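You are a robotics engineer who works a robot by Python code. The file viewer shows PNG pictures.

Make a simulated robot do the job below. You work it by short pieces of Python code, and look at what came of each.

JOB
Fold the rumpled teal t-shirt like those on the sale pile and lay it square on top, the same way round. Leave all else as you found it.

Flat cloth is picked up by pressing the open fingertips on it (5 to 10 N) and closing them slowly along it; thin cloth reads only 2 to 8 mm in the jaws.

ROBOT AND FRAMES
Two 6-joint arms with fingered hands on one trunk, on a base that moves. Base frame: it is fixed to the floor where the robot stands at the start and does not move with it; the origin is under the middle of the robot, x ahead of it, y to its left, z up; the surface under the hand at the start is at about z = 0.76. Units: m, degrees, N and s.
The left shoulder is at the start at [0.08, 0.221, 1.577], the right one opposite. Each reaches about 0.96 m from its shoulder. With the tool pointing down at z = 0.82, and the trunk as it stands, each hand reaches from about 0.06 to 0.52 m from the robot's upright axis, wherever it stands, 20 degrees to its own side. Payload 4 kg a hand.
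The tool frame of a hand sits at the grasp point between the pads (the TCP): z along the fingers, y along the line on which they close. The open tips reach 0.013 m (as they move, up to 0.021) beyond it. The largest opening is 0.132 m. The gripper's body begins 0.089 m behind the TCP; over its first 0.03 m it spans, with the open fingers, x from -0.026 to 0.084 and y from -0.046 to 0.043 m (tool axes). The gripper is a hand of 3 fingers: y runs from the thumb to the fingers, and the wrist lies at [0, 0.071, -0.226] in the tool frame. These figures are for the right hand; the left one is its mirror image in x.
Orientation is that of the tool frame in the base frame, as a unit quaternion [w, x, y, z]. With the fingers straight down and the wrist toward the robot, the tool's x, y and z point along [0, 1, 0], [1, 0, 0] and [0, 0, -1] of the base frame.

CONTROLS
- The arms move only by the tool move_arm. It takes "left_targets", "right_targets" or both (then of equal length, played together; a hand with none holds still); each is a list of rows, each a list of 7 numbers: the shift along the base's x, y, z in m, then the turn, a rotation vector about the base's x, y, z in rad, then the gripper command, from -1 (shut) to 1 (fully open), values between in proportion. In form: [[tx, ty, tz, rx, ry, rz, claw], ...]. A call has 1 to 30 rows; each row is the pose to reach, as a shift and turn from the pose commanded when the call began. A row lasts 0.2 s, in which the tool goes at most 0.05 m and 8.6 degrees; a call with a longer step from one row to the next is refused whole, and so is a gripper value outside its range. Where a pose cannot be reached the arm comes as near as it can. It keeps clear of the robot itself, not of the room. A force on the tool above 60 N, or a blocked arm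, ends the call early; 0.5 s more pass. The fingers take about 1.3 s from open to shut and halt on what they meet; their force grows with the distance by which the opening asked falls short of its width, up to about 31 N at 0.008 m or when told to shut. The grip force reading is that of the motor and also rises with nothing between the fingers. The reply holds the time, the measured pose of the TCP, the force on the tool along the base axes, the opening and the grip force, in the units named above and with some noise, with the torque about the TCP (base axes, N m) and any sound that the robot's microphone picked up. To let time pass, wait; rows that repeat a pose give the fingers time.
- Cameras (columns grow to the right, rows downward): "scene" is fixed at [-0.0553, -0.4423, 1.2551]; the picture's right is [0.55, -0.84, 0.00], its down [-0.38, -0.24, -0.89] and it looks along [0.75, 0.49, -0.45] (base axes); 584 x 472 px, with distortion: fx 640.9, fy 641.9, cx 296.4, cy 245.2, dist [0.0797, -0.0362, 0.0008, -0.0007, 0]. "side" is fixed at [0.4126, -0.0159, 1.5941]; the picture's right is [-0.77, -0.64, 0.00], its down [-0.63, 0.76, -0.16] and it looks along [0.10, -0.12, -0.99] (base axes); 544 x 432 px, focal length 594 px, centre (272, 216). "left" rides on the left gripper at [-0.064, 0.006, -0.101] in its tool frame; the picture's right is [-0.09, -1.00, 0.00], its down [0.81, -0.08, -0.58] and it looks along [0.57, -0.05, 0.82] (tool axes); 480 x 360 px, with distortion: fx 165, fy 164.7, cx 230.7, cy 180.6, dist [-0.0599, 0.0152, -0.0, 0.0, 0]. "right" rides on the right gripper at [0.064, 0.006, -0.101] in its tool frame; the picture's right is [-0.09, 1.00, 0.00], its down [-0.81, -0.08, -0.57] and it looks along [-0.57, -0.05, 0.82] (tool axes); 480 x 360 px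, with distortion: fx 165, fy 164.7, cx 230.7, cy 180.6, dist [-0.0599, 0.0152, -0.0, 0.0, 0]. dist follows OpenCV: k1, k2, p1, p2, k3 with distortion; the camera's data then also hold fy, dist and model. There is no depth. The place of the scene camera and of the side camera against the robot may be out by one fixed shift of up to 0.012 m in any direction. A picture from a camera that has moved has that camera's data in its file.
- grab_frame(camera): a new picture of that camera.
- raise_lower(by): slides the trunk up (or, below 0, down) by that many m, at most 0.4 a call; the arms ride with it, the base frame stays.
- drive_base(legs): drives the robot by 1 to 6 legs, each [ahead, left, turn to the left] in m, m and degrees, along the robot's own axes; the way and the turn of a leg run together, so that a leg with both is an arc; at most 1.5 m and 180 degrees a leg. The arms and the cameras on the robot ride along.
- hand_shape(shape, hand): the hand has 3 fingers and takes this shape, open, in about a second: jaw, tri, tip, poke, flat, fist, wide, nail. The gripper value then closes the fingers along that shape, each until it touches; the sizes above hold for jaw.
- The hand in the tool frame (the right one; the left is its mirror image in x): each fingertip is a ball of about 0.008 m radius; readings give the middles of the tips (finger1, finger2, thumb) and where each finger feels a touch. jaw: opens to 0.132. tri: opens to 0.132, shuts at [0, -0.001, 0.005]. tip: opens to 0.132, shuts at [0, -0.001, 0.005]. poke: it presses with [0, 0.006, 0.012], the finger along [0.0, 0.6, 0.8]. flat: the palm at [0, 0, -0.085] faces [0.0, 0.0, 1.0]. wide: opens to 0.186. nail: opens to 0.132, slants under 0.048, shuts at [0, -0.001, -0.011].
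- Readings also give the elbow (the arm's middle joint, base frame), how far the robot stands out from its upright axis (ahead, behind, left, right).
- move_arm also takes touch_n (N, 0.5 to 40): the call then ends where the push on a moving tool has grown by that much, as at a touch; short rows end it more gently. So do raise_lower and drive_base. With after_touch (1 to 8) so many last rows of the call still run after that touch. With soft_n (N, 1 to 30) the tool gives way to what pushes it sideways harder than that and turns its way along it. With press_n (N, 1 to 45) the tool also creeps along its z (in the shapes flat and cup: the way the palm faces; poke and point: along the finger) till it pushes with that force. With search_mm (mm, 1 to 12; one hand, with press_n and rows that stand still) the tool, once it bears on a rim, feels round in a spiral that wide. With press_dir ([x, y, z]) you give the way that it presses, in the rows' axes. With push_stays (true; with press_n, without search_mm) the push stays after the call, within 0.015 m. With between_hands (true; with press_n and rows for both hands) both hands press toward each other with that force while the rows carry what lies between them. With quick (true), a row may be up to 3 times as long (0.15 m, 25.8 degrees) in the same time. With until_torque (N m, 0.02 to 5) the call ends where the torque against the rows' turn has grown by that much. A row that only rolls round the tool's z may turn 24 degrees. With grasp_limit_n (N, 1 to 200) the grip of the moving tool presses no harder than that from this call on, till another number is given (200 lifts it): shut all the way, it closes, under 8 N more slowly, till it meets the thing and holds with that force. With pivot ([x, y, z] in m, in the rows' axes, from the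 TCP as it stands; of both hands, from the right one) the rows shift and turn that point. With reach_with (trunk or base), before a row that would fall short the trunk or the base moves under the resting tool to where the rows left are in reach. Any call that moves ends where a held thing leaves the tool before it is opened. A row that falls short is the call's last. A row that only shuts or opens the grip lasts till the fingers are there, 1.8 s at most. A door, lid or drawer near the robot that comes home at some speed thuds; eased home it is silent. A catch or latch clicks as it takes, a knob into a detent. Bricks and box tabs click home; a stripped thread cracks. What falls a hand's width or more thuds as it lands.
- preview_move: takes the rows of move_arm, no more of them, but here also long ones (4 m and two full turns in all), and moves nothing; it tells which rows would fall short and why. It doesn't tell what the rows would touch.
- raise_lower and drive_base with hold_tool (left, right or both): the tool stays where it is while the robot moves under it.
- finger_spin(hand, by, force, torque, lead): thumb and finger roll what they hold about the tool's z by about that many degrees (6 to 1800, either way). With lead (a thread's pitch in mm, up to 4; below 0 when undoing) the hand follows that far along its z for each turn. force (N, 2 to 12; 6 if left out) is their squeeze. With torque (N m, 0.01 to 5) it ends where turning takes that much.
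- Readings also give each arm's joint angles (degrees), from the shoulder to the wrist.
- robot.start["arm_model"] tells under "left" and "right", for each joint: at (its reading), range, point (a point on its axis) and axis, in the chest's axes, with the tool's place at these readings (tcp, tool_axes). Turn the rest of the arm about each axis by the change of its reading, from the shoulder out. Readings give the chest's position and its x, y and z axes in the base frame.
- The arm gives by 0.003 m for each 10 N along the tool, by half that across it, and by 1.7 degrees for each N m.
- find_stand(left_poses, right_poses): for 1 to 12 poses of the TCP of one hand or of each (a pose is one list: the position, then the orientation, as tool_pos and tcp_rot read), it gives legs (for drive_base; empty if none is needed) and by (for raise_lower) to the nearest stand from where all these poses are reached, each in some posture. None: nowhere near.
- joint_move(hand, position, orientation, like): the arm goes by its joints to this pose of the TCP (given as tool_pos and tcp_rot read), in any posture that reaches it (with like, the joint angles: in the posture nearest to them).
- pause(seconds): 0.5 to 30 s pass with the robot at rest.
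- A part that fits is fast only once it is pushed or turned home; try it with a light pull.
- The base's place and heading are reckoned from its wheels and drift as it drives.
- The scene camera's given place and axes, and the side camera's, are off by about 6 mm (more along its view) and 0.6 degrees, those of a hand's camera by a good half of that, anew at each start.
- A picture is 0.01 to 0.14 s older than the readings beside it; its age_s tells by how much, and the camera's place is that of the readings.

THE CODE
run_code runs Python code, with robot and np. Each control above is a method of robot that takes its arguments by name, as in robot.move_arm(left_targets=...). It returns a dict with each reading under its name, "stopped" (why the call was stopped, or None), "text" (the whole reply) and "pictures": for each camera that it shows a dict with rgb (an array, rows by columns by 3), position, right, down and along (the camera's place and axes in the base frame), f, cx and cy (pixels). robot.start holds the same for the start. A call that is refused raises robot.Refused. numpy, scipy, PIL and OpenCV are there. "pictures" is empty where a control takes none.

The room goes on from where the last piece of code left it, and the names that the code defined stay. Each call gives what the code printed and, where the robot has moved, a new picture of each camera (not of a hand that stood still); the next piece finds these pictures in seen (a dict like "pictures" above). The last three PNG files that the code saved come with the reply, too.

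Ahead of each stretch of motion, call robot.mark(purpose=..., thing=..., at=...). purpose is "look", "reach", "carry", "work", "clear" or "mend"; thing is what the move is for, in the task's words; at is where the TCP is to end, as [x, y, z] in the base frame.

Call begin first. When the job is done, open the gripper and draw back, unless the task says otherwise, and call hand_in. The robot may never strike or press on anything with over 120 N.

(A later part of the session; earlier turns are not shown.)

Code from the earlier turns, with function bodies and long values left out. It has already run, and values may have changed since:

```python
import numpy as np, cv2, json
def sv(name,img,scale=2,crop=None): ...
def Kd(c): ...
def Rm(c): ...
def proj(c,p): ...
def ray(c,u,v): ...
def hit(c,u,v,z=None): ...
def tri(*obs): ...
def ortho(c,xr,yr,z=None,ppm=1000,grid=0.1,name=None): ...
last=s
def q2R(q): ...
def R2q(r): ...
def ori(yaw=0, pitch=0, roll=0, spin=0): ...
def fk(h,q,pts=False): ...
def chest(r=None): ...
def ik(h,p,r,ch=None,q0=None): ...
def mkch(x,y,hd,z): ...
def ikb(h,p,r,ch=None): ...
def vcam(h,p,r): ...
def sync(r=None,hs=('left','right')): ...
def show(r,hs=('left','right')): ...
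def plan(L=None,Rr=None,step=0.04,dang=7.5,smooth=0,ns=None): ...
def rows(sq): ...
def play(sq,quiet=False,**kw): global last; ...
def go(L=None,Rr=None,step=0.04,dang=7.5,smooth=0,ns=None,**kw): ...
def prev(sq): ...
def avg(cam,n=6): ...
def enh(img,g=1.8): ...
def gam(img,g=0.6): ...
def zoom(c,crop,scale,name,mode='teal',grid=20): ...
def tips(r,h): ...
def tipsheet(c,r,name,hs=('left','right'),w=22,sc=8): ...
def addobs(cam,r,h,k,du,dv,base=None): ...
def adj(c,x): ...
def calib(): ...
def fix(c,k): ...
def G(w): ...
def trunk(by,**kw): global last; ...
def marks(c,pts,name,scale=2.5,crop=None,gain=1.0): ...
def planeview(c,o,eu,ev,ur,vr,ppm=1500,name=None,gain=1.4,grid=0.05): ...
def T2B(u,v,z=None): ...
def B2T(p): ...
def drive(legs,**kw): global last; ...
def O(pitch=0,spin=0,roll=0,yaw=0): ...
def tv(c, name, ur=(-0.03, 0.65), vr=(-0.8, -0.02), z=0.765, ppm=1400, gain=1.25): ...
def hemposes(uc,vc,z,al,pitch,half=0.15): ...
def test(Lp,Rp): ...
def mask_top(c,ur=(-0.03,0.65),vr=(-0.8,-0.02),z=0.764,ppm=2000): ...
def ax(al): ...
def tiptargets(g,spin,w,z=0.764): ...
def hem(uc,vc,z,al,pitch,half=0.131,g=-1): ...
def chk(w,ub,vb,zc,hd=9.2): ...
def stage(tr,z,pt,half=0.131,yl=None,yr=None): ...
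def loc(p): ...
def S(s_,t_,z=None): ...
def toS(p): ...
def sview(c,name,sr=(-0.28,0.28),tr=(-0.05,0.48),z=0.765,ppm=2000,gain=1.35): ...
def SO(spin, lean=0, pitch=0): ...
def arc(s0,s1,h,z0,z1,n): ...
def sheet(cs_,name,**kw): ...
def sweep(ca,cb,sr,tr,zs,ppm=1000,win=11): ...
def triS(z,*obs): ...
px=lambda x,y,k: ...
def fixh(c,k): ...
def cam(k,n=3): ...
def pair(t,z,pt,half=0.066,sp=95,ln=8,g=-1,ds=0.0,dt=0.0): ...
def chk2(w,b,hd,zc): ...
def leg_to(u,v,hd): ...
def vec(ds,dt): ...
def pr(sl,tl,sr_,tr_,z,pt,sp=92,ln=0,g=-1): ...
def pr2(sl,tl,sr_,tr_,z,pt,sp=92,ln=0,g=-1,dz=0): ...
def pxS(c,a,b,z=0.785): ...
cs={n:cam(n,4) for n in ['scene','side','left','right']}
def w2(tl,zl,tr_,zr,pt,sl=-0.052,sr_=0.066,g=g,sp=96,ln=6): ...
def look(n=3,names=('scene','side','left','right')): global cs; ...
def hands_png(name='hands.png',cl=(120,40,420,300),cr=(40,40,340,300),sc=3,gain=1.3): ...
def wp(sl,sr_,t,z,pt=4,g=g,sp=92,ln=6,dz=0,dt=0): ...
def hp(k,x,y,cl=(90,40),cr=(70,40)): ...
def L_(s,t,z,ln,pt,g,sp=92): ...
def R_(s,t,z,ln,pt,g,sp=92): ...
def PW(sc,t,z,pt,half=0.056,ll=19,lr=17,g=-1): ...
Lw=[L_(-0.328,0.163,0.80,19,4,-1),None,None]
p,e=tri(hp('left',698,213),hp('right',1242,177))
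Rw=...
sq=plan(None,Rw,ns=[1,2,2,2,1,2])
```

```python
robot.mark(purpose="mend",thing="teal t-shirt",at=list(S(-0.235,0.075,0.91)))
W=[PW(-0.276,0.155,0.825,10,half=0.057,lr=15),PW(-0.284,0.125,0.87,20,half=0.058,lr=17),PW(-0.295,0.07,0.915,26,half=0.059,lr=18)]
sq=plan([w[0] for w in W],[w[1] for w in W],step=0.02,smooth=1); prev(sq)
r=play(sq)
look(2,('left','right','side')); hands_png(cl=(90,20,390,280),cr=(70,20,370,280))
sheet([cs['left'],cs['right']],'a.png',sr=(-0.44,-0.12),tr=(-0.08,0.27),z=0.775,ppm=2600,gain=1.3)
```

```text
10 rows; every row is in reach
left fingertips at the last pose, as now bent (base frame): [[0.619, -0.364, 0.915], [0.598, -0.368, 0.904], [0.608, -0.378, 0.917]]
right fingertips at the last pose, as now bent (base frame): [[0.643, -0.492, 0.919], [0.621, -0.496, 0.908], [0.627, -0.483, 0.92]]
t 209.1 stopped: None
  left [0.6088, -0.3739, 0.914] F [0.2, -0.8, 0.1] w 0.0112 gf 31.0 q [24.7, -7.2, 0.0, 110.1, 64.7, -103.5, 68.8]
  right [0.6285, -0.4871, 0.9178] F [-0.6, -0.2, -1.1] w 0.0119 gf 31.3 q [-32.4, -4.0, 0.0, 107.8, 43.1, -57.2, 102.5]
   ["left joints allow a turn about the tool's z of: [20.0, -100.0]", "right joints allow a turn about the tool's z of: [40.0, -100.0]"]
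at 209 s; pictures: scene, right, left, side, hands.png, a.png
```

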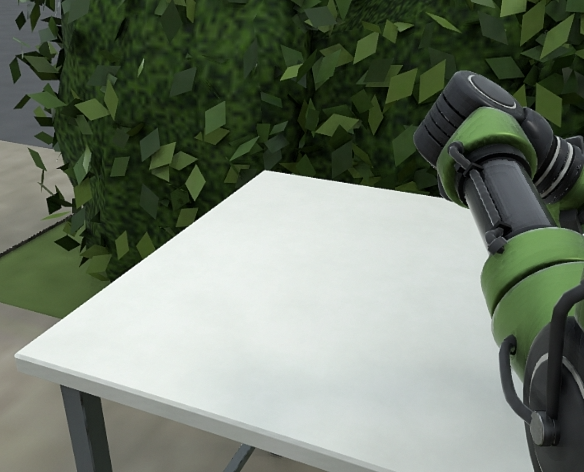

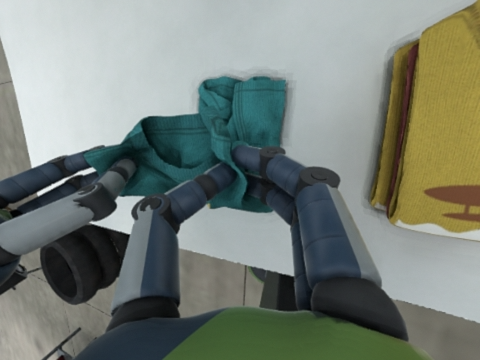

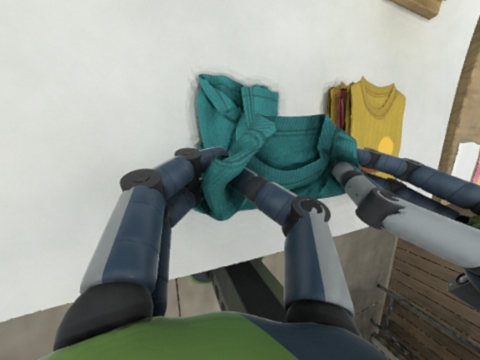

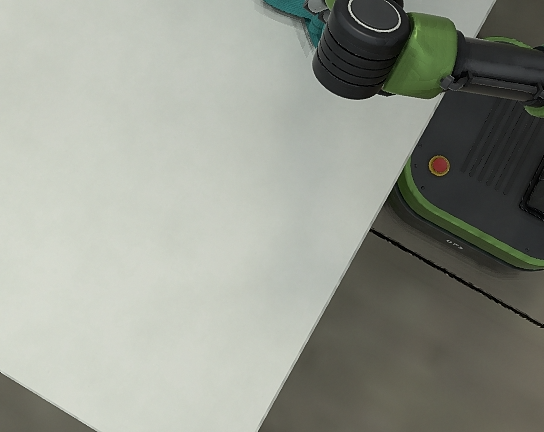

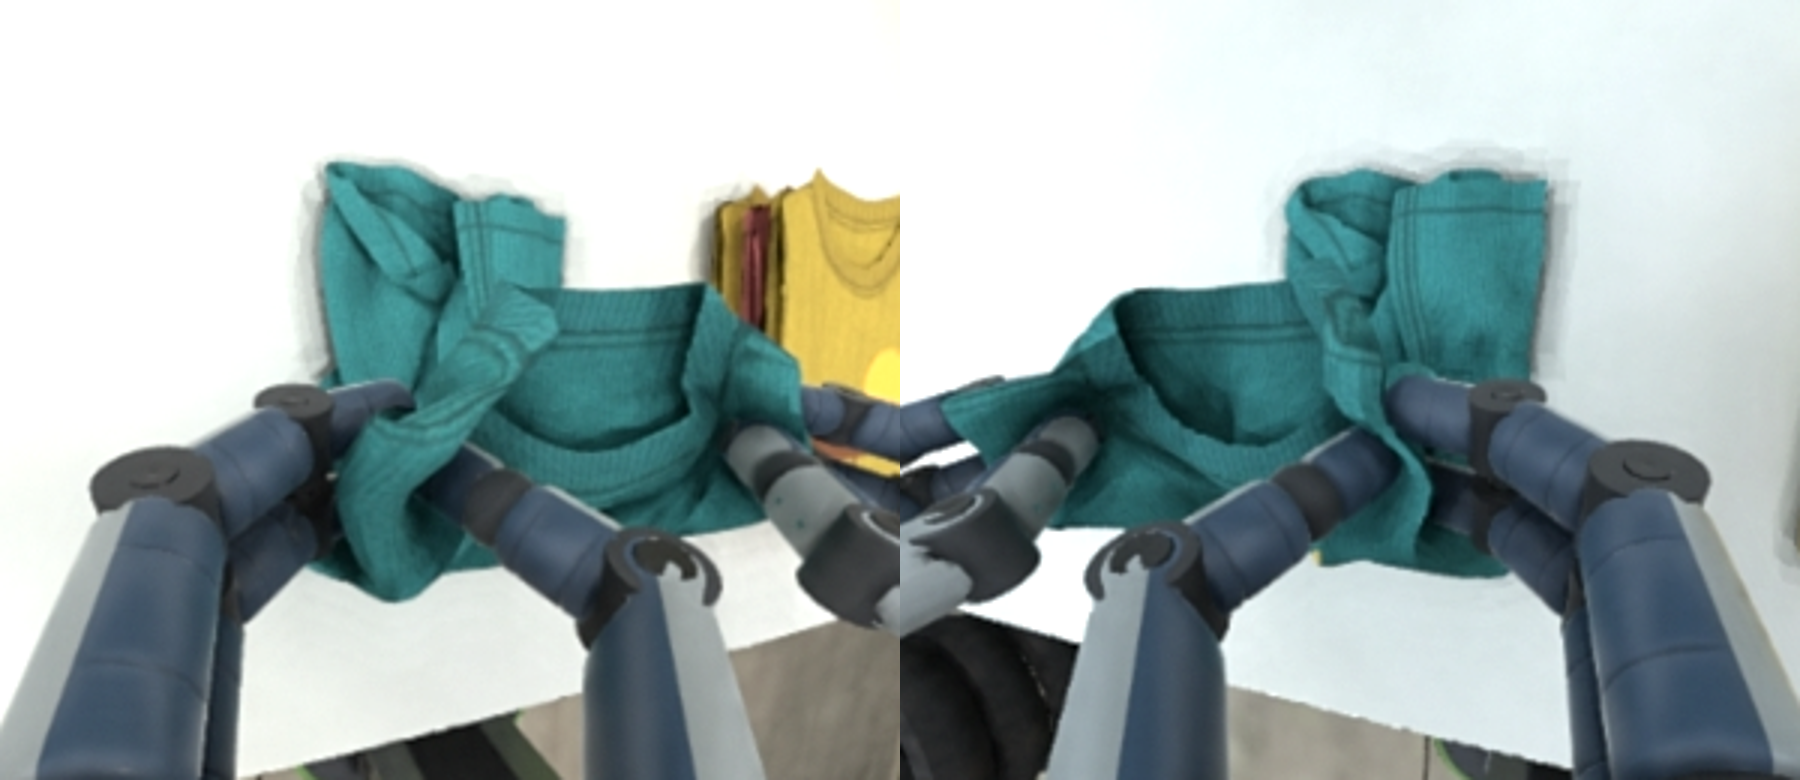

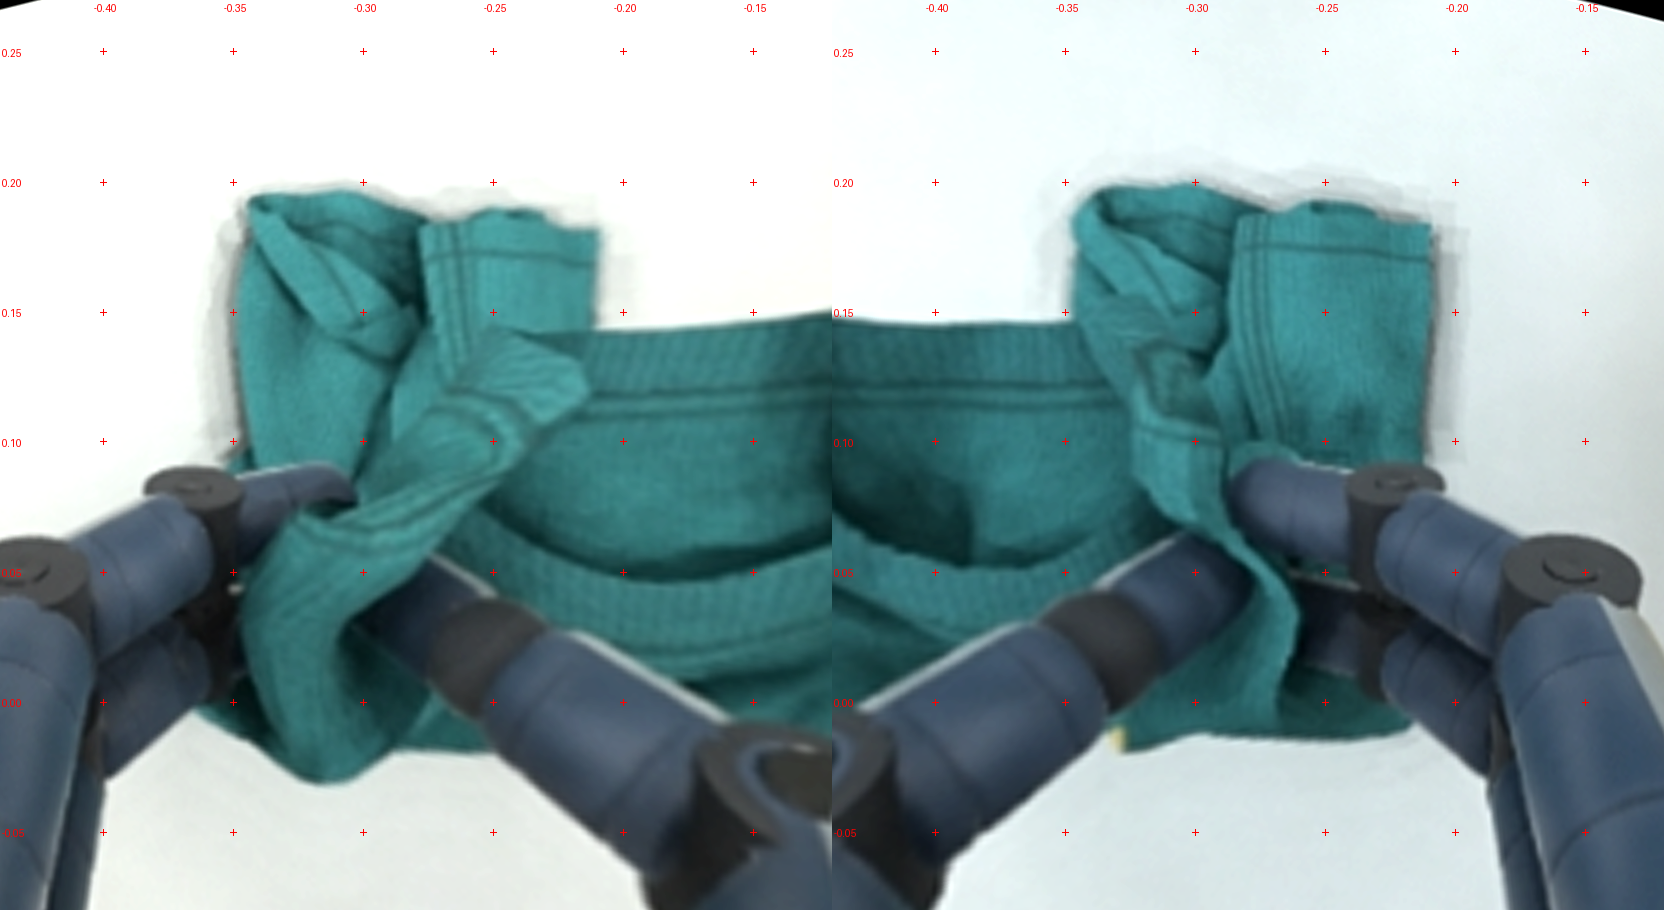

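```python
def Q(sc,t,z,pt,half=0.059,ll=19,lr=18,g=-1): return PW(sc,t,z,pt,half=half,ll=ll,lr=lr,g=g)
WA=[Q(-0.295,0.06,0.97,38),Q(-0.29,0.11,1.06,48),Q(-0.28,0.18,1.16,52),Q(-0.26,0.22,1.26,52)]
WB=[Q(-0.15,0.24,1.275,52),Q(0,0.26,1.265,52)]
WC=[Q(0,0.25,1.20,50),Q(0,0.17,1.12,42),Q(0,0.06,1.02,30),Q(0,0.04,0.985,28)]
WD=[Q(0,0.07,0.95,30),Q(0,0.13,0.90,24),Q(0,0.17,0.86,12),Q(0,0.178,0.835,4)]
for W in (WA,WA+WB+WC+WD):
    sq=plan([w[0] for w in W],[w[1] for w in W],step=0.04,smooth=1); prev(sq)
```

```text
12 rows; every row is in reach
left fingertips at the last pose, as now bent (base frame): [[0.772, -0.371, 1.266], [0.757, -0.375, 1.247], [0.761, -0.385, 1.261]]
right fingertips at the last pose, as now bent (base frame): [[0.795, -0.499, 1.269], [0.78, -0.502, 1.25], [0.78, -0.49, 1.264]]
38 rows; every row is in reach
left fingertips at the last pose, as now bent (base frame): [[0.78, -0.634, 0.83], [0.756, -0.639, 0.829], [0.77, -0.648, 0.837]]
right fingertips at the last pose, as now bent (base frame): [[0.803, -0.762, 0.834], [0.78, -0.767, 0.832], [0.789, -0.753, 0.84]]
at 209 s; pictures: scene, side
```

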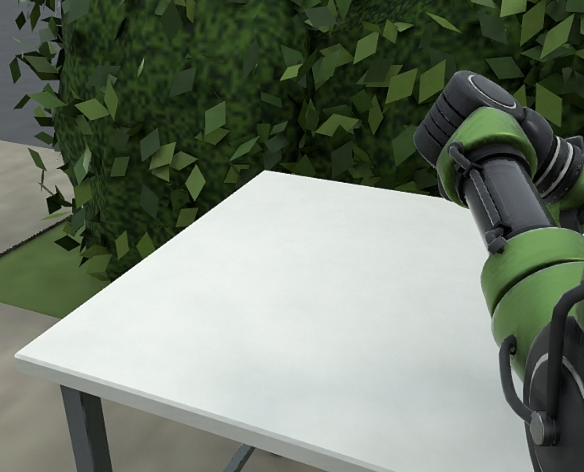

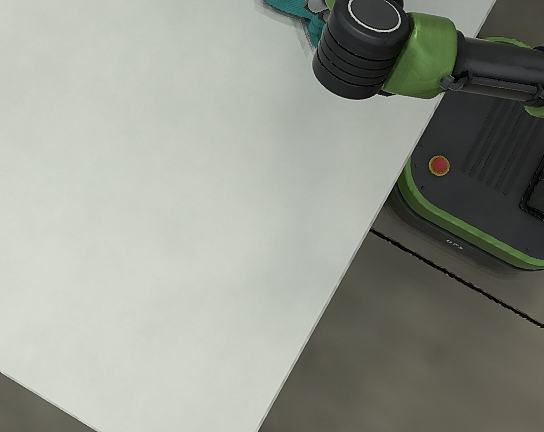

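```python
robot.mark(purpose="carry",thing="teal t-shirt",at=list(S(-0.241,0.22,1.25)))
WA=[Q(-0.297,0.06,0.97,38),Q(-0.30,0.105,1.06,47),Q(-0.30,0.17,1.15,50),Q(-0.30,0.21,1.21,50),Q(-0.30,0.22,1.25,50)]
sq=plan([w[0] for w in WA],[w[1] for w in WA],step=[0.03,0.035,0.035,0.025,0.015],smooth=1); prev(sq)
r=play(sq)
look(2); hands_png(cl=(90,40,390,300),cr=(70,40,370,300))
marks(cs['scene'],[S(-0.38,0.2,z) for z in (0.76,0.81,0.86,0.91)],'b.png',scale=2.5,crop=(380,0,584,420),gain=1.4)
```

```text
15 rows; every row is in reach
left fingertips at the last pose, as now bent (base frame): [[0.765, -0.332, 1.255], [0.75, -0.335, 1.237], [0.754, -0.345, 1.251]]
right fingertips at the last pose, as now bent (base frame): [[0.787, -0.46, 1.259], [0.772, -0.463, 1.24], [0.773, -0.45, 1.254]]
t 212.6 stopped: None
  left [0.7554, -0.3407, 1.2497] F [0.3, -0.2, 0.8] w 0.0115 gf 30.8 q [20.3, 26.2, 0.0, 121.5, 75.9, -102.8, 93.9]
  right [0.7751, -0.4557, 1.2518] F [0.0, 0.2, -0.6] w 0.0119 gf 30.4 q [-26.8, 28.2, 0.0, 118.6, 34.6, -81.4, 107.2]
   ["left joints allow a turn about the tool's z of: [20.0, -80.0]", "right joints allow a turn about the tool's z of: [60.0, -50.0]"]
at 215 s; pictures: scene, right, left, side, hands.png, b.png
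```

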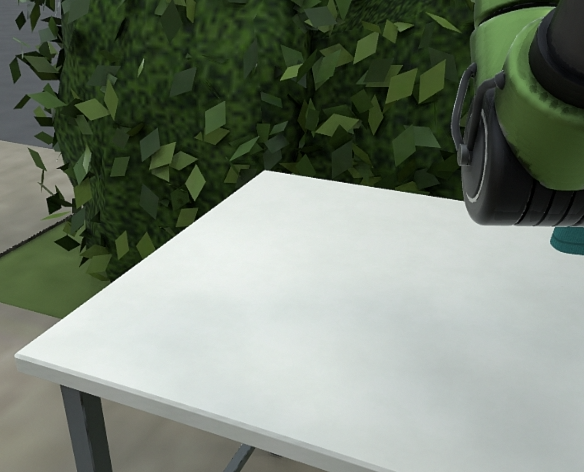

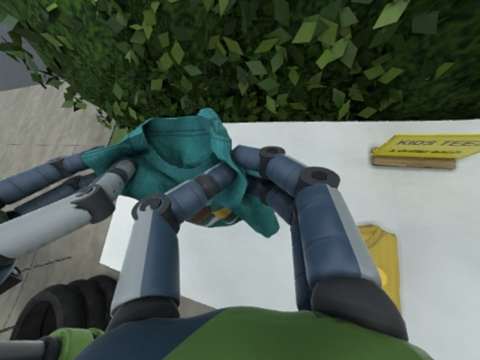

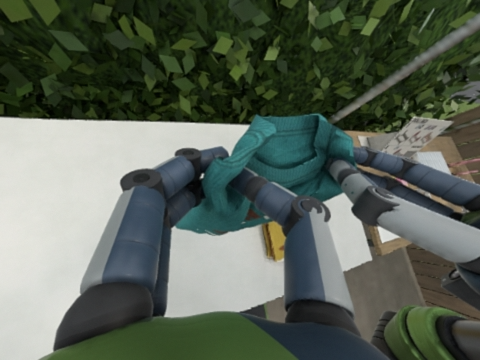

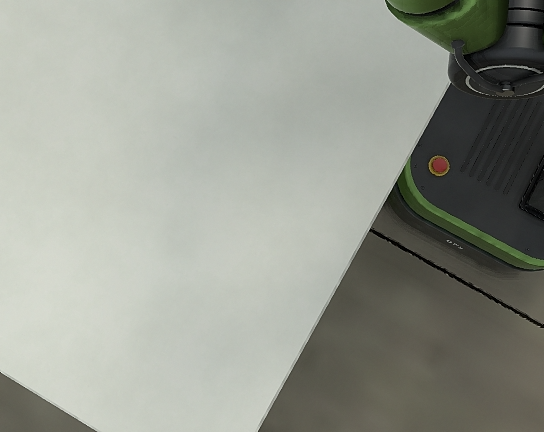

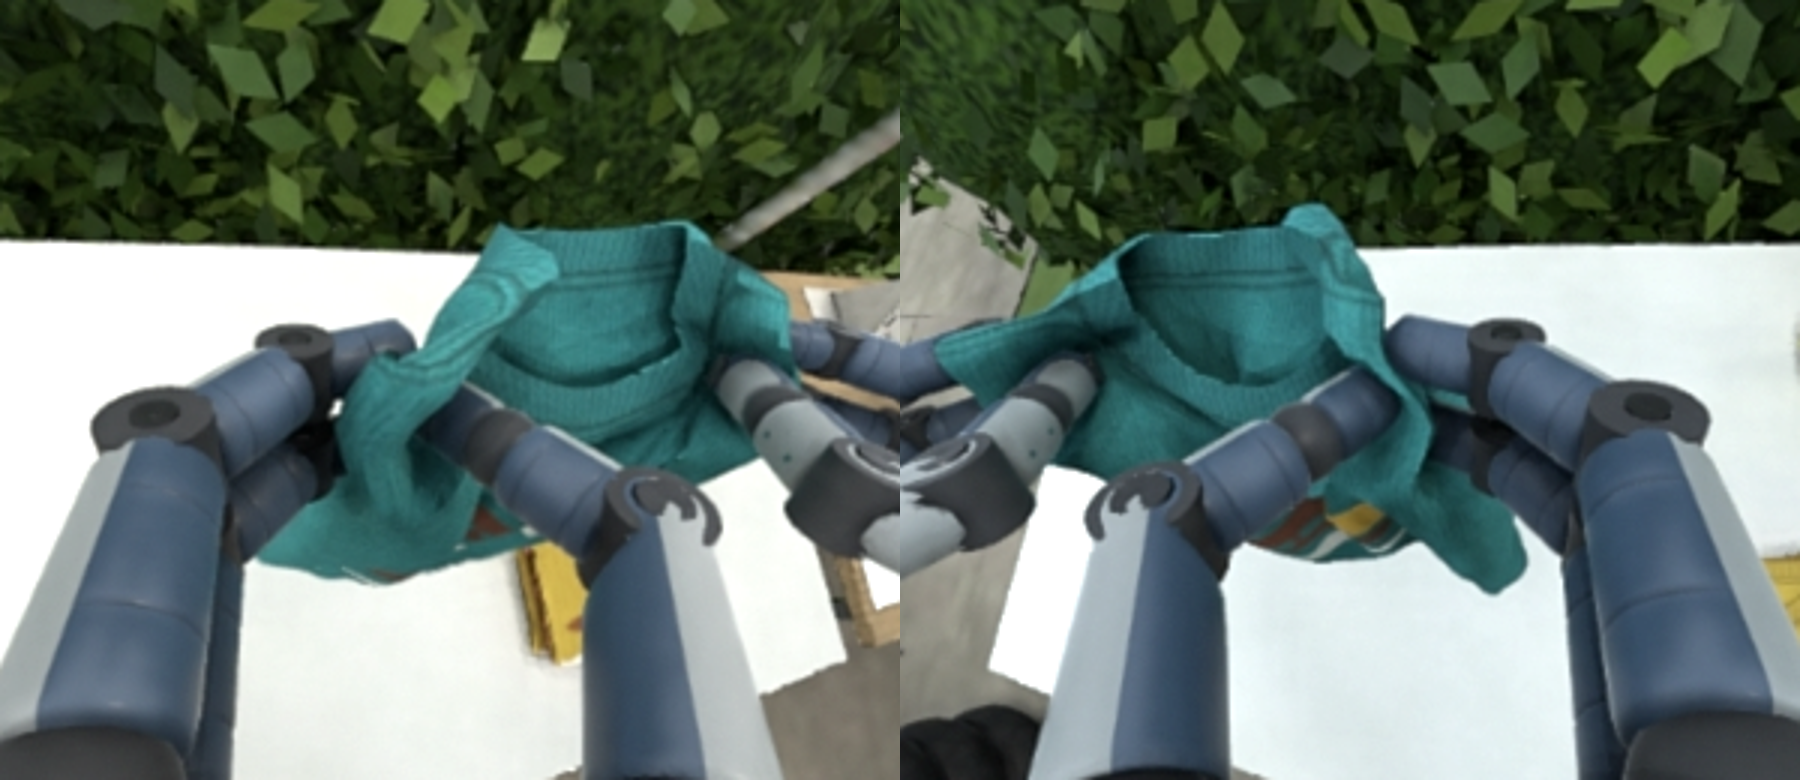

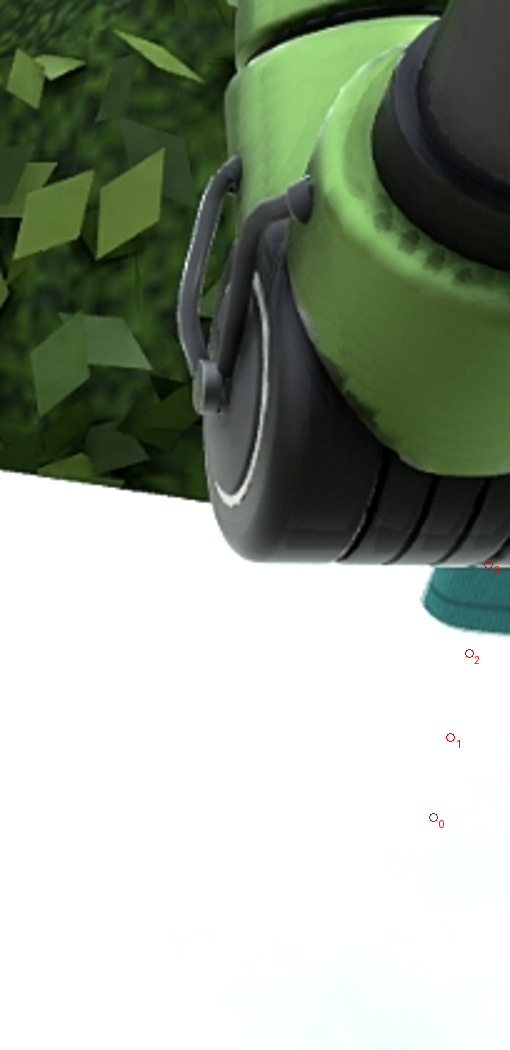

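```python
for nm,o in (('Lcorner',hp('left',258,556)),('Lfront',hp('left',380,585)),('Lfront2',hp('left',520,548)),('Rcorner',hp('right',1495,594)),('Rc2',hp('right',1527,560)),('Rfront',hp('right',1340,561)),('Rf2',hp('right',1415,541)),('scene',(cs['scene'],550,241)),('scene2',(cs['scene'],583,254))):
    print(nm,[(z,toS(hit(o[0],o[1],o[2],z)).round(3).tolist()) for z in (0.85,0.875,0.9,1.0)])
```

```text
Lcorner [(0.85, [-0.396, 0.191]), (0.875, [-0.396, 0.191]), (0.9, [-0.396, 0.191]), (1.0, [-0.395, 0.19])]
Lfront [(0.85, [-0.282, 0.142]), (0.875, [-0.288, 0.145]), (0.9, [-0.293, 0.147]), (1.0, [-0.315, 0.156])]
Lfront2 [(0.85, [-0.118, 0.151]), (0.875, [-0.131, 0.153]), (0.9, [-0.145, 0.155]), (1.0, [-0.199, 0.162])]
Rcorner [(0.85, [-0.242, 0.145]), (0.875, [-0.24, 0.147]), (0.9, [-0.238, 0.149]), (1.0, [-0.231, 0.157])]
Rc2 [(0.85, [-0.215, 0.181]), (0.875, [-0.215, 0.182]), (0.9, [-0.214, 0.182]), (1.0, [-0.212, 0.183])]
Rfront [(0.85, [-0.407, 0.15]), (0.875, [-0.397, 0.151]), (0.9, [-0.387, 0.153]), (1.0, [-0.348, 0.16])]
Rf2 [(0.85, [-0.328, 0.183]), (0.875, [-0.322, 0.183]), (0.9, [-0.316, 0.183]), (1.0, [-0.292, 0.184])]
scene [(0.85, [-0.403, 0.272]), (0.875, [-0.404, 0.218]), (0.9, [-0.404, 0.165]), (1.0, [-0.407, -0.05])]
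scene2 [(0.85, [-0.361, 0.249]), (0.875, [-0.364, 0.196]), (0.9, [-0.367, 0.144]), (1.0, [-0.38, -0.065])]
at 215 s; pictures: none, as the robot has not moved
```

```python
robot.mark(purpose="carry",thing="teal t-shirt",at=list(S(0.064,0.262,1.20)))
def ease(P0,P1,n):
    out=[]
    for k in range(1,n+1):
        a=0.5-0.5*np.cos(np.pi*k/n); out.append(tuple(np.array(P0)+(np.array(P1)-np.array(P0))*a))
    return out
pts=ease((-0.30,0.22,1.25,50),(0.005,0.262,1.245,50),13)
pts=[(a,b,c-(0.012 if i==11 else 0.024 if i==12 else 0),d) for i,(a,b,c,d) in enumerate(pts)]+[(0.005,0.262,1.208,50),(0.005,0.262,1.20,50)]
W=[Q(*p) for p in pts]
sq=plan([w[0] for w in W],[w[1] for w in W],step=0.05); prev(sq)
r=play(sq)
look(2,('left','right')); hands_png(cl=(90,40,390,300),cr=(70,40,370,300))
sheet([cs['left'],cs['right']],'a.png',sr=(-0.2,0.2),tr=(-0.08,0.36),z=0.815,ppm=2200,gain=1.2)
```

```text
15 rows; every row is in reach
left fingertips at the last pose, as now bent (base frame): [[0.862, -0.623, 1.206], [0.848, -0.627, 1.187], [0.851, -0.637, 1.201]]
right fingertips at the last pose, as now bent (base frame): [[0.885, -0.752, 1.209], [0.87, -0.755, 1.19], [0.871, -0.742, 1.204]]
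t 219.3 stopped: None
  left [0.85, -0.6317, 1.1998] F [1.2, 0.3, -0.5] w 0.0114 gf 31.1 q [-20.3, 25.1, 0.0, 111.5, 43.1, -76.3, 97.2]
  right [0.8741, -0.7479, 1.201] F [-0.2, -0.4, -0.3] w 0.0119 gf 31.4 q [14.6, 23.3, 0.0, 115.2, 68.6, -96.2, 85.8]
   ["left joints allow a turn about the tool's z of: [60.0, -60.0]", "right joints allow a turn about the tool's z of: [80.0, -30.0]"]
at 219 s; pictures: scene, right, left, side, hands.png, a.png
```

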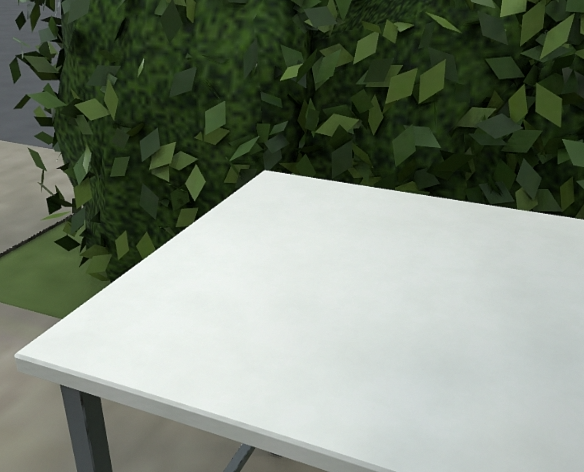

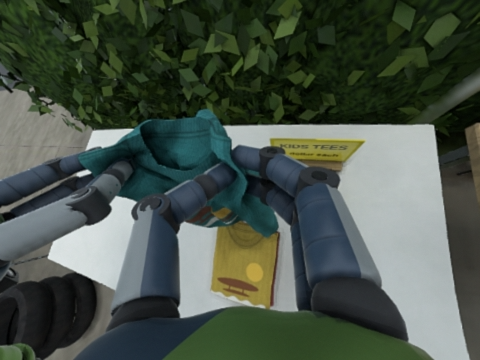

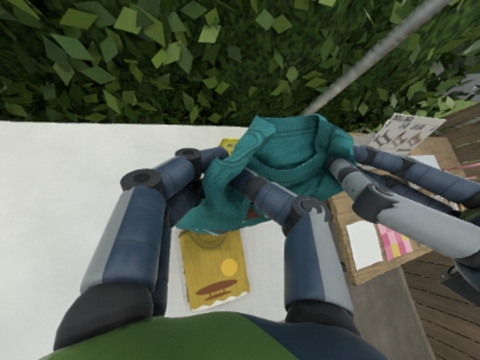

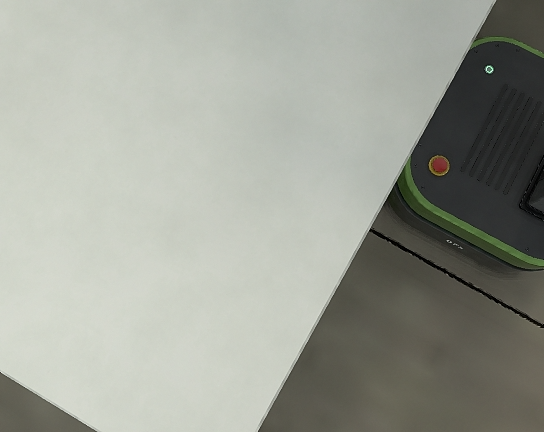

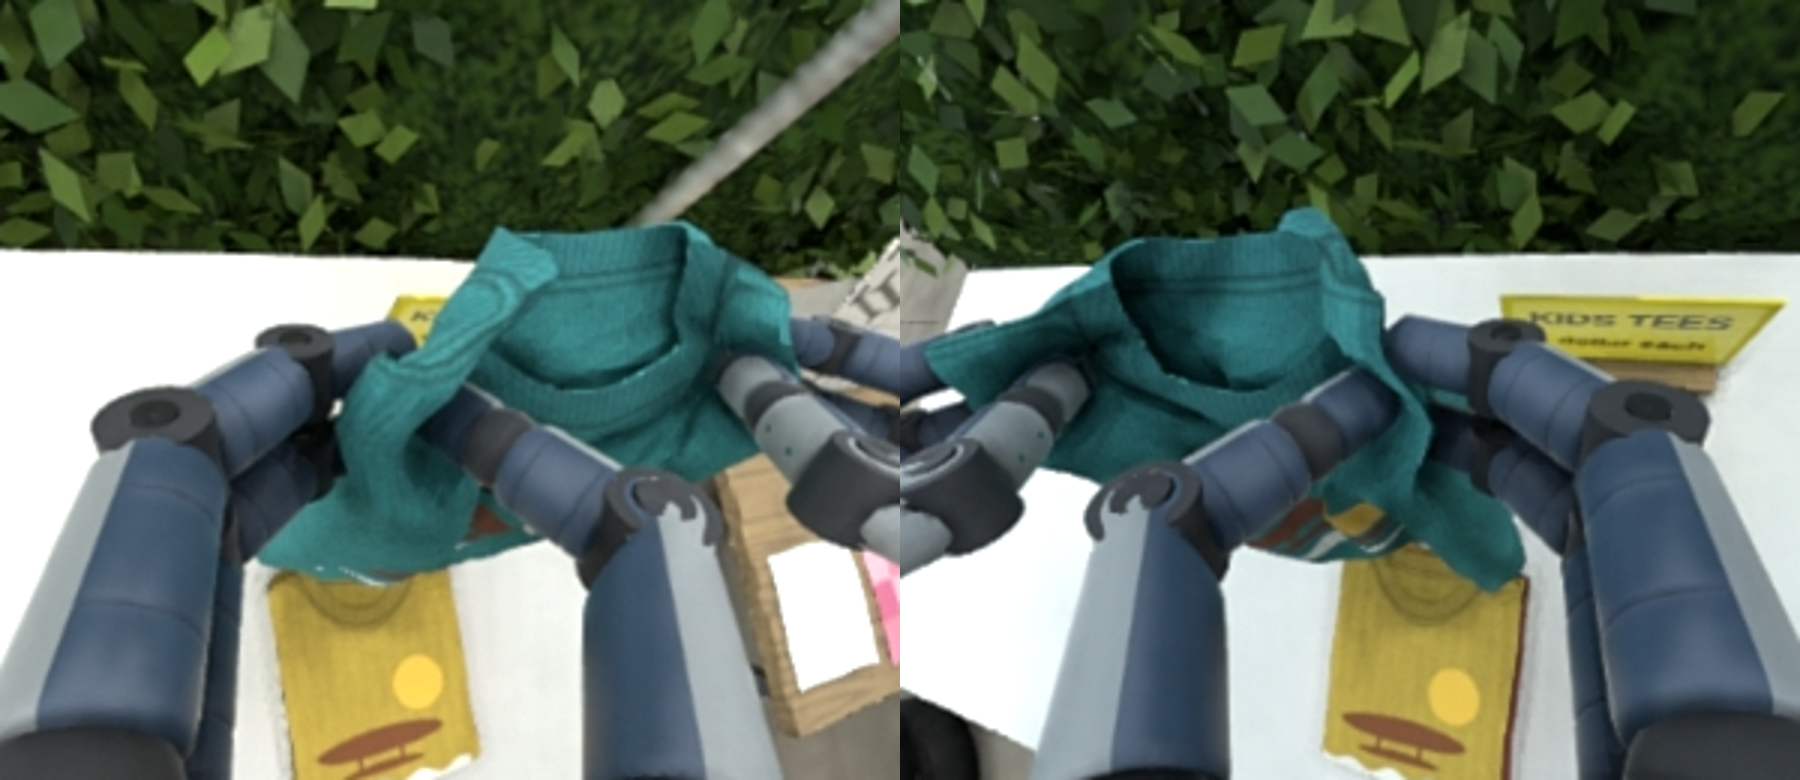

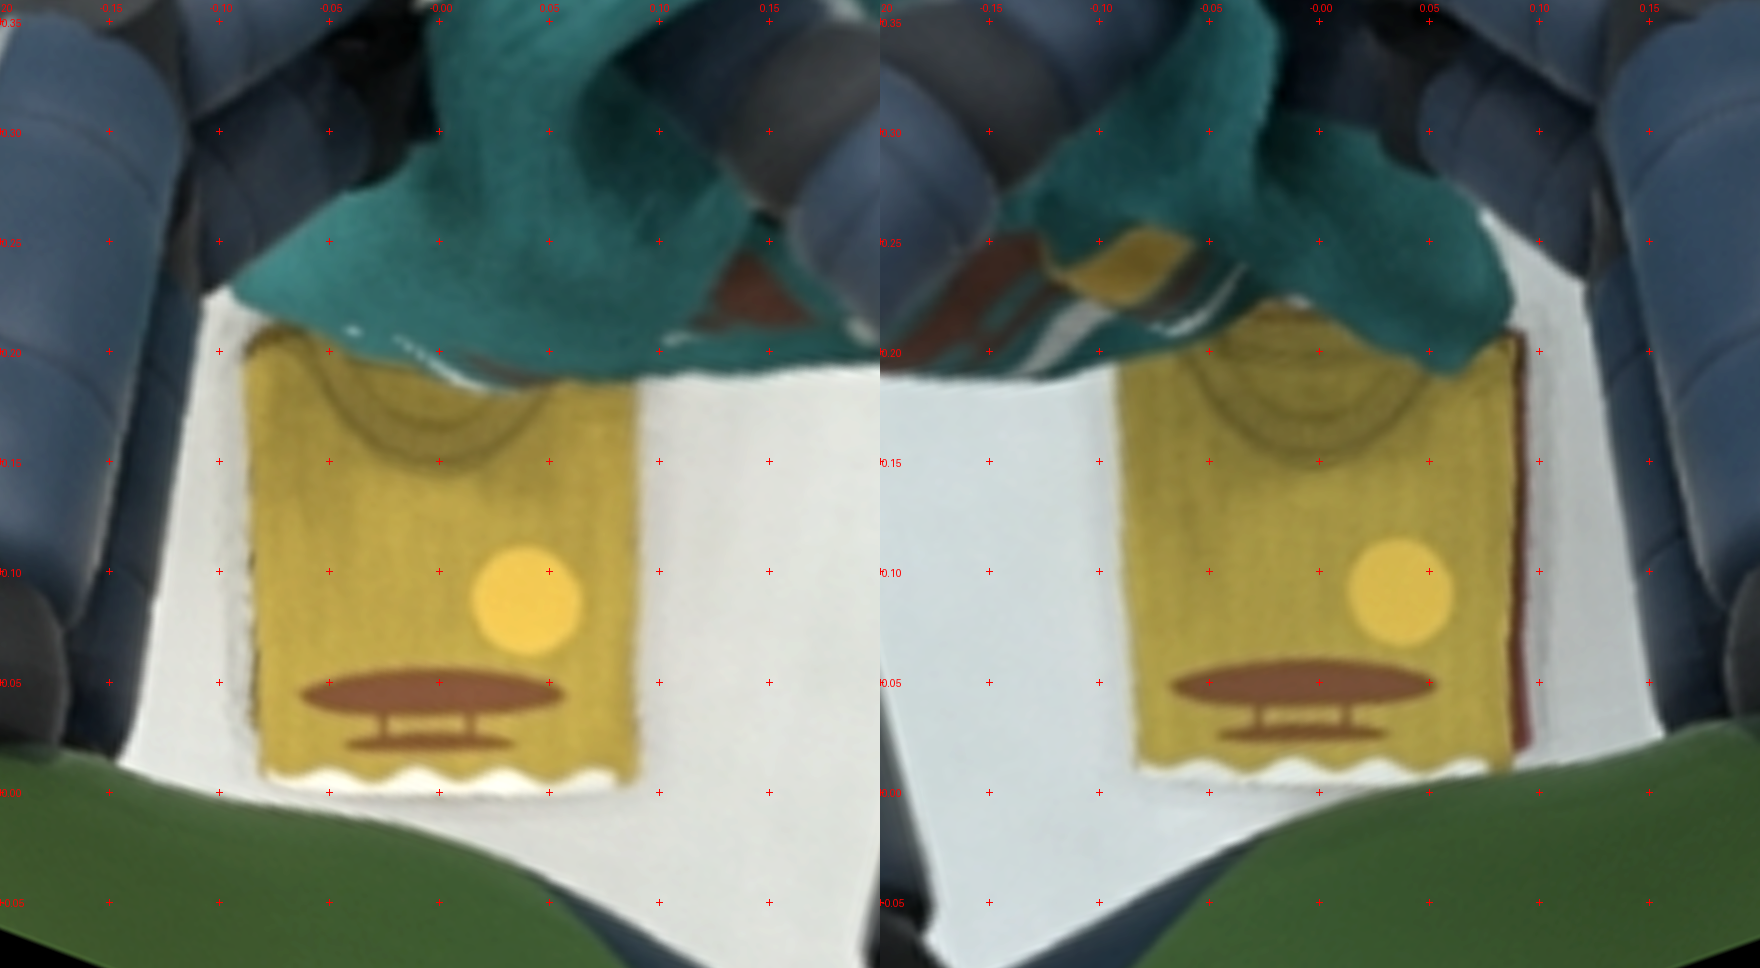

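```python
robot.mark(purpose="work",thing="teal t-shirt",at=list(S(0.062,0.10,1.06)))
pts=[(0.004,0.272,1.188,50),(0.004,0.268,1.172,50),(0.004,0.24,1.164,48),(0.004,0.21,1.15,45),(0.004,0.16,1.115,38),(0.004,0.10,1.06,30)]
W=[Q(*p) for p in pts]
sq=plan([w[0] for w in W],[w[1] for w in W],step=0.018); prev(sq)
r=play(sq)
look(2,('left','right')); hands_png(cl=(90,40,390,300),cr=(70,40,370,300))
sheet([cs['left'],cs['right']],'a.png',sr=(-0.2,0.2),tr=(-0.08,0.36),z=0.82,ppm=2200,gain=1.2)
```

```text
15 rows; every row is in reach
left fingertips at the last pose, as now bent (base frame): [[0.704, -0.652, 1.062], [0.684, -0.657, 1.049], [0.693, -0.666, 1.062]]
right fingertips at the last pose, as now bent (base frame): [[0.727, -0.78, 1.064], [0.707, -0.784, 1.052], [0.712, -0.771, 1.065]]
t 223.0 stopped: None
  left [0.6925, -0.6616, 1.0589] F [-0.3, 0.0, -0.6] w 0.0114 gf 31.1 q [-26.3, 3.0, 0.0, 123.7, 41.8, -76.0, 110.3]
  right [0.7143, -0.7757, 1.0631] F [-0.4, -0.5, 0.1] w 0.0119 gf 30.6 q [19.1, 0.2, 0.0, 127.9, 68.6, -106.0, 91.5]
   ["left joints allow a turn about the tool's z of: [50.0, -50.0]", "right joints allow a turn about the tool's z of: [80.0, -10.0]"]
at 223 s; pictures: scene, right, left, side, hands.png, a.png
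```

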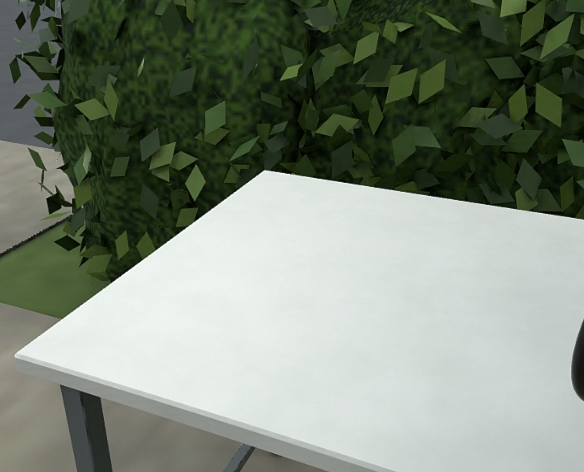

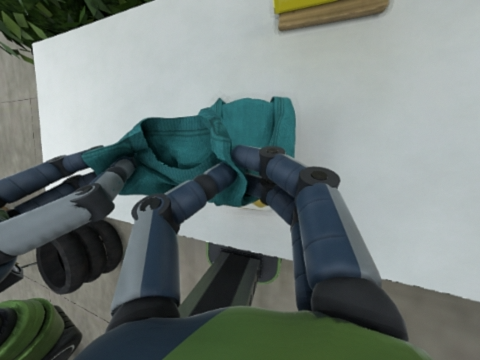

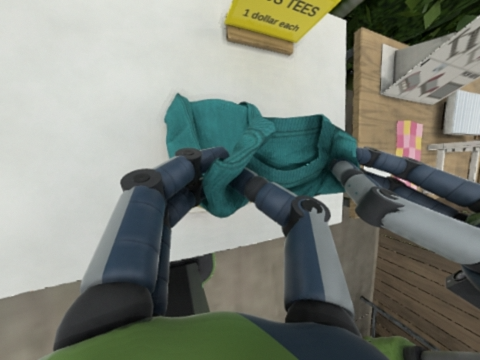

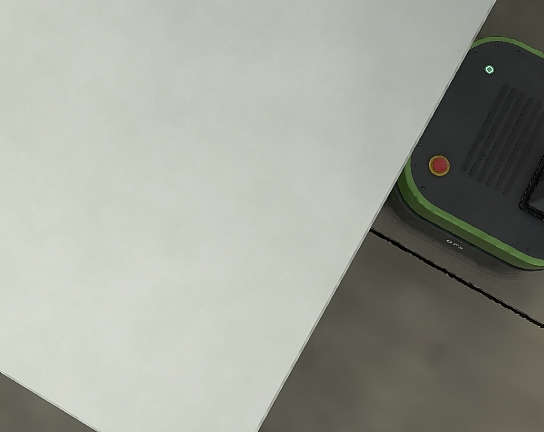

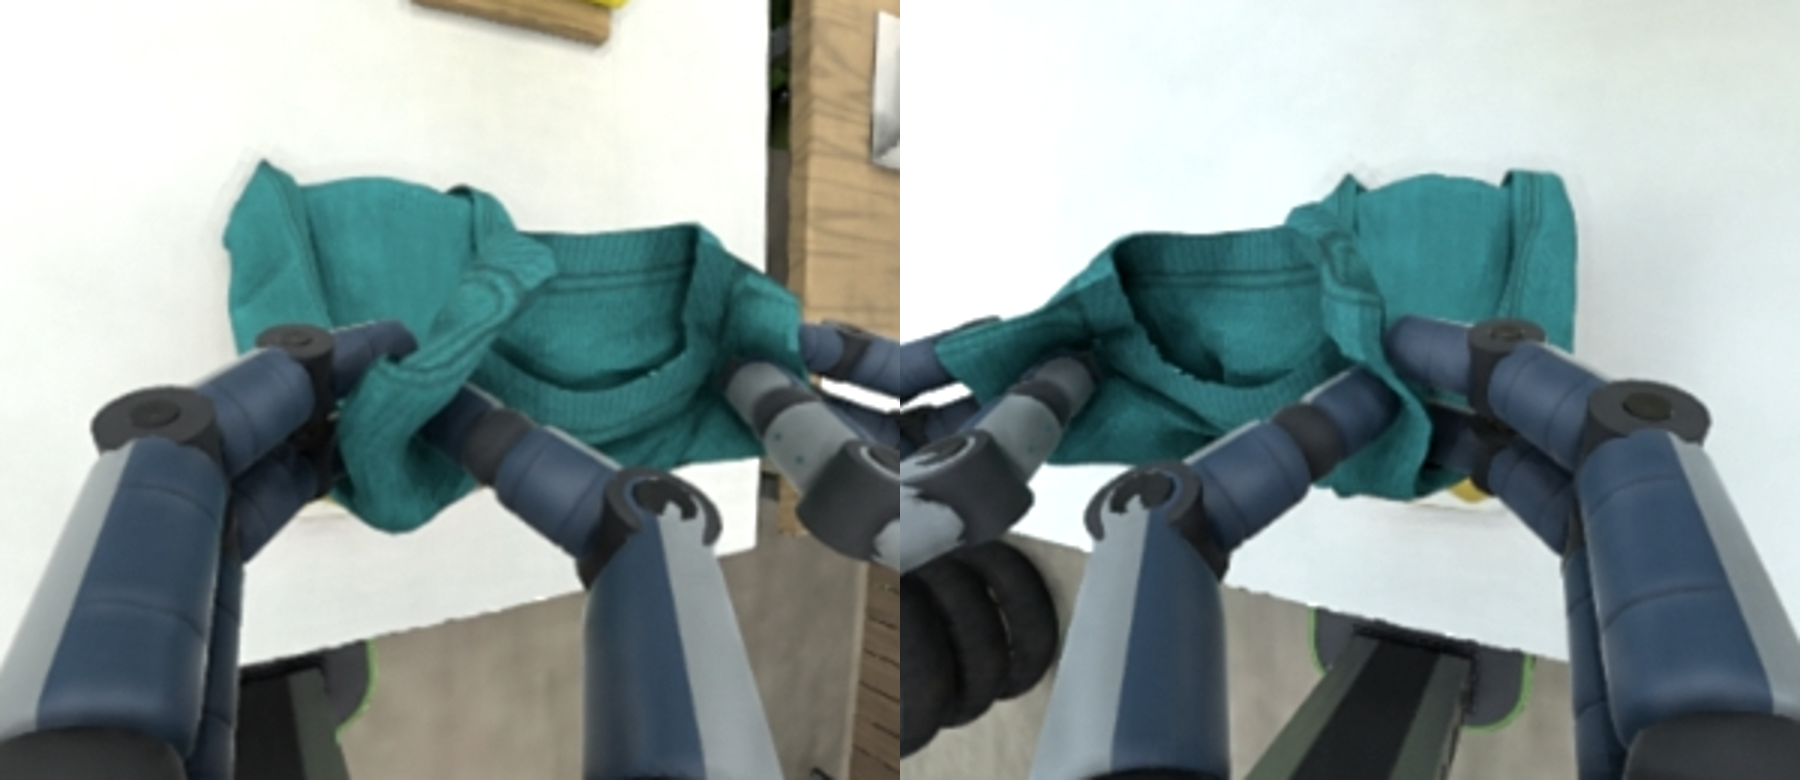

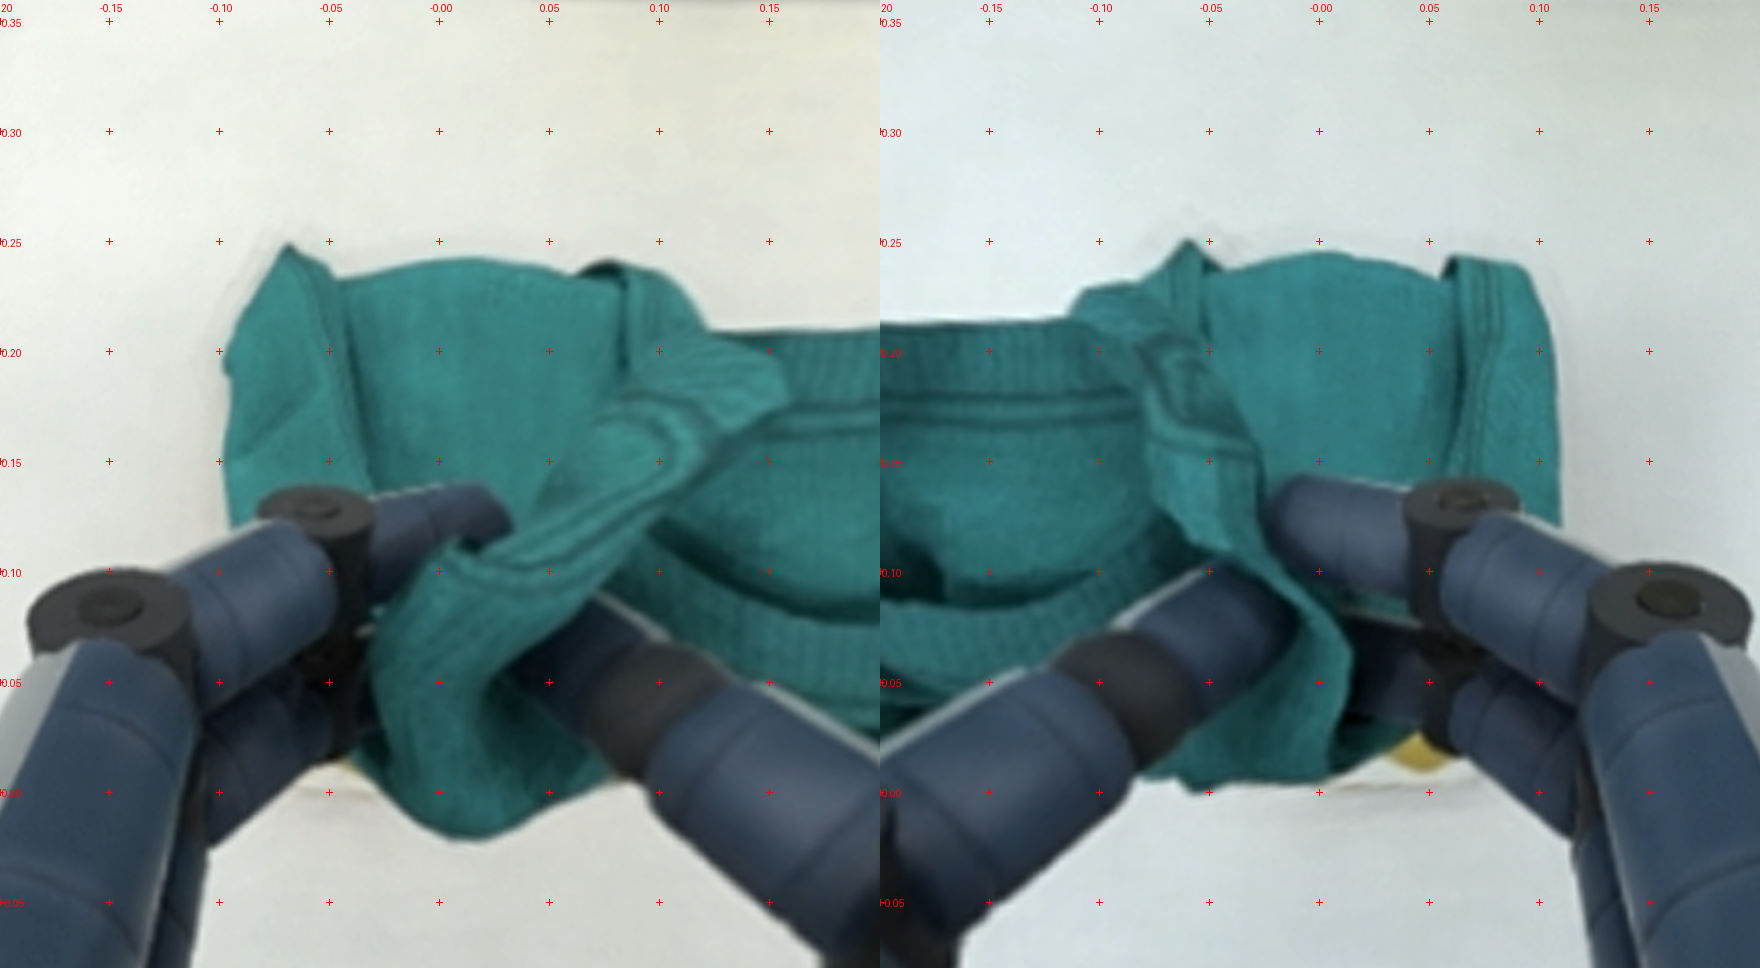

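```python
marks(cs['left'],[],'b.png',scale=9,crop=(155,80,275,170),gain=1.6)
marks(cs['right'],[],'c.png',scale=9,crop=(190,80,310,170),gain=1.6)
p,e=tri(hp('left',263,160),hp('right',1350,173)); print('HL',toS(p).round(3),p[2],e)
p,e=tri(hp('left',462,186),hp('right',1510,171)); print('flapR',toS(p).round(3),p[2],e)
p,e=tri(hp('left',375,177),hp('right',1432,174)); print('mid',toS(p).round(3),p[2],e)
W=[Q(0.001,0.035,1.062,30)]
sq=plan([w[0] for w in W],[w[1] for w in W],step=0.013); prev(sq)
```

```text
HL [-0.068  0.259] 0.7984 [0.0014, 0.0014]
flapR [0.064 0.232] 0.8464 [0.001, 0.001]
mid [0.007 0.243] 0.8236 [0.0013, 0.0013]
6 rows; every row is in reach
left fingertips at the last pose, as now bent (base frame): [[0.64, -0.661, 1.064], [0.62, -0.666, 1.051], [0.628, -0.675, 1.064]]
right fingertips at the last pose, as now bent (base frame): [[0.663, -0.79, 1.066], [0.643, -0.794, 1.054], [0.648, -0.78, 1.067]]
at 223 s; pictures: scene, side, b.png, c.png
```

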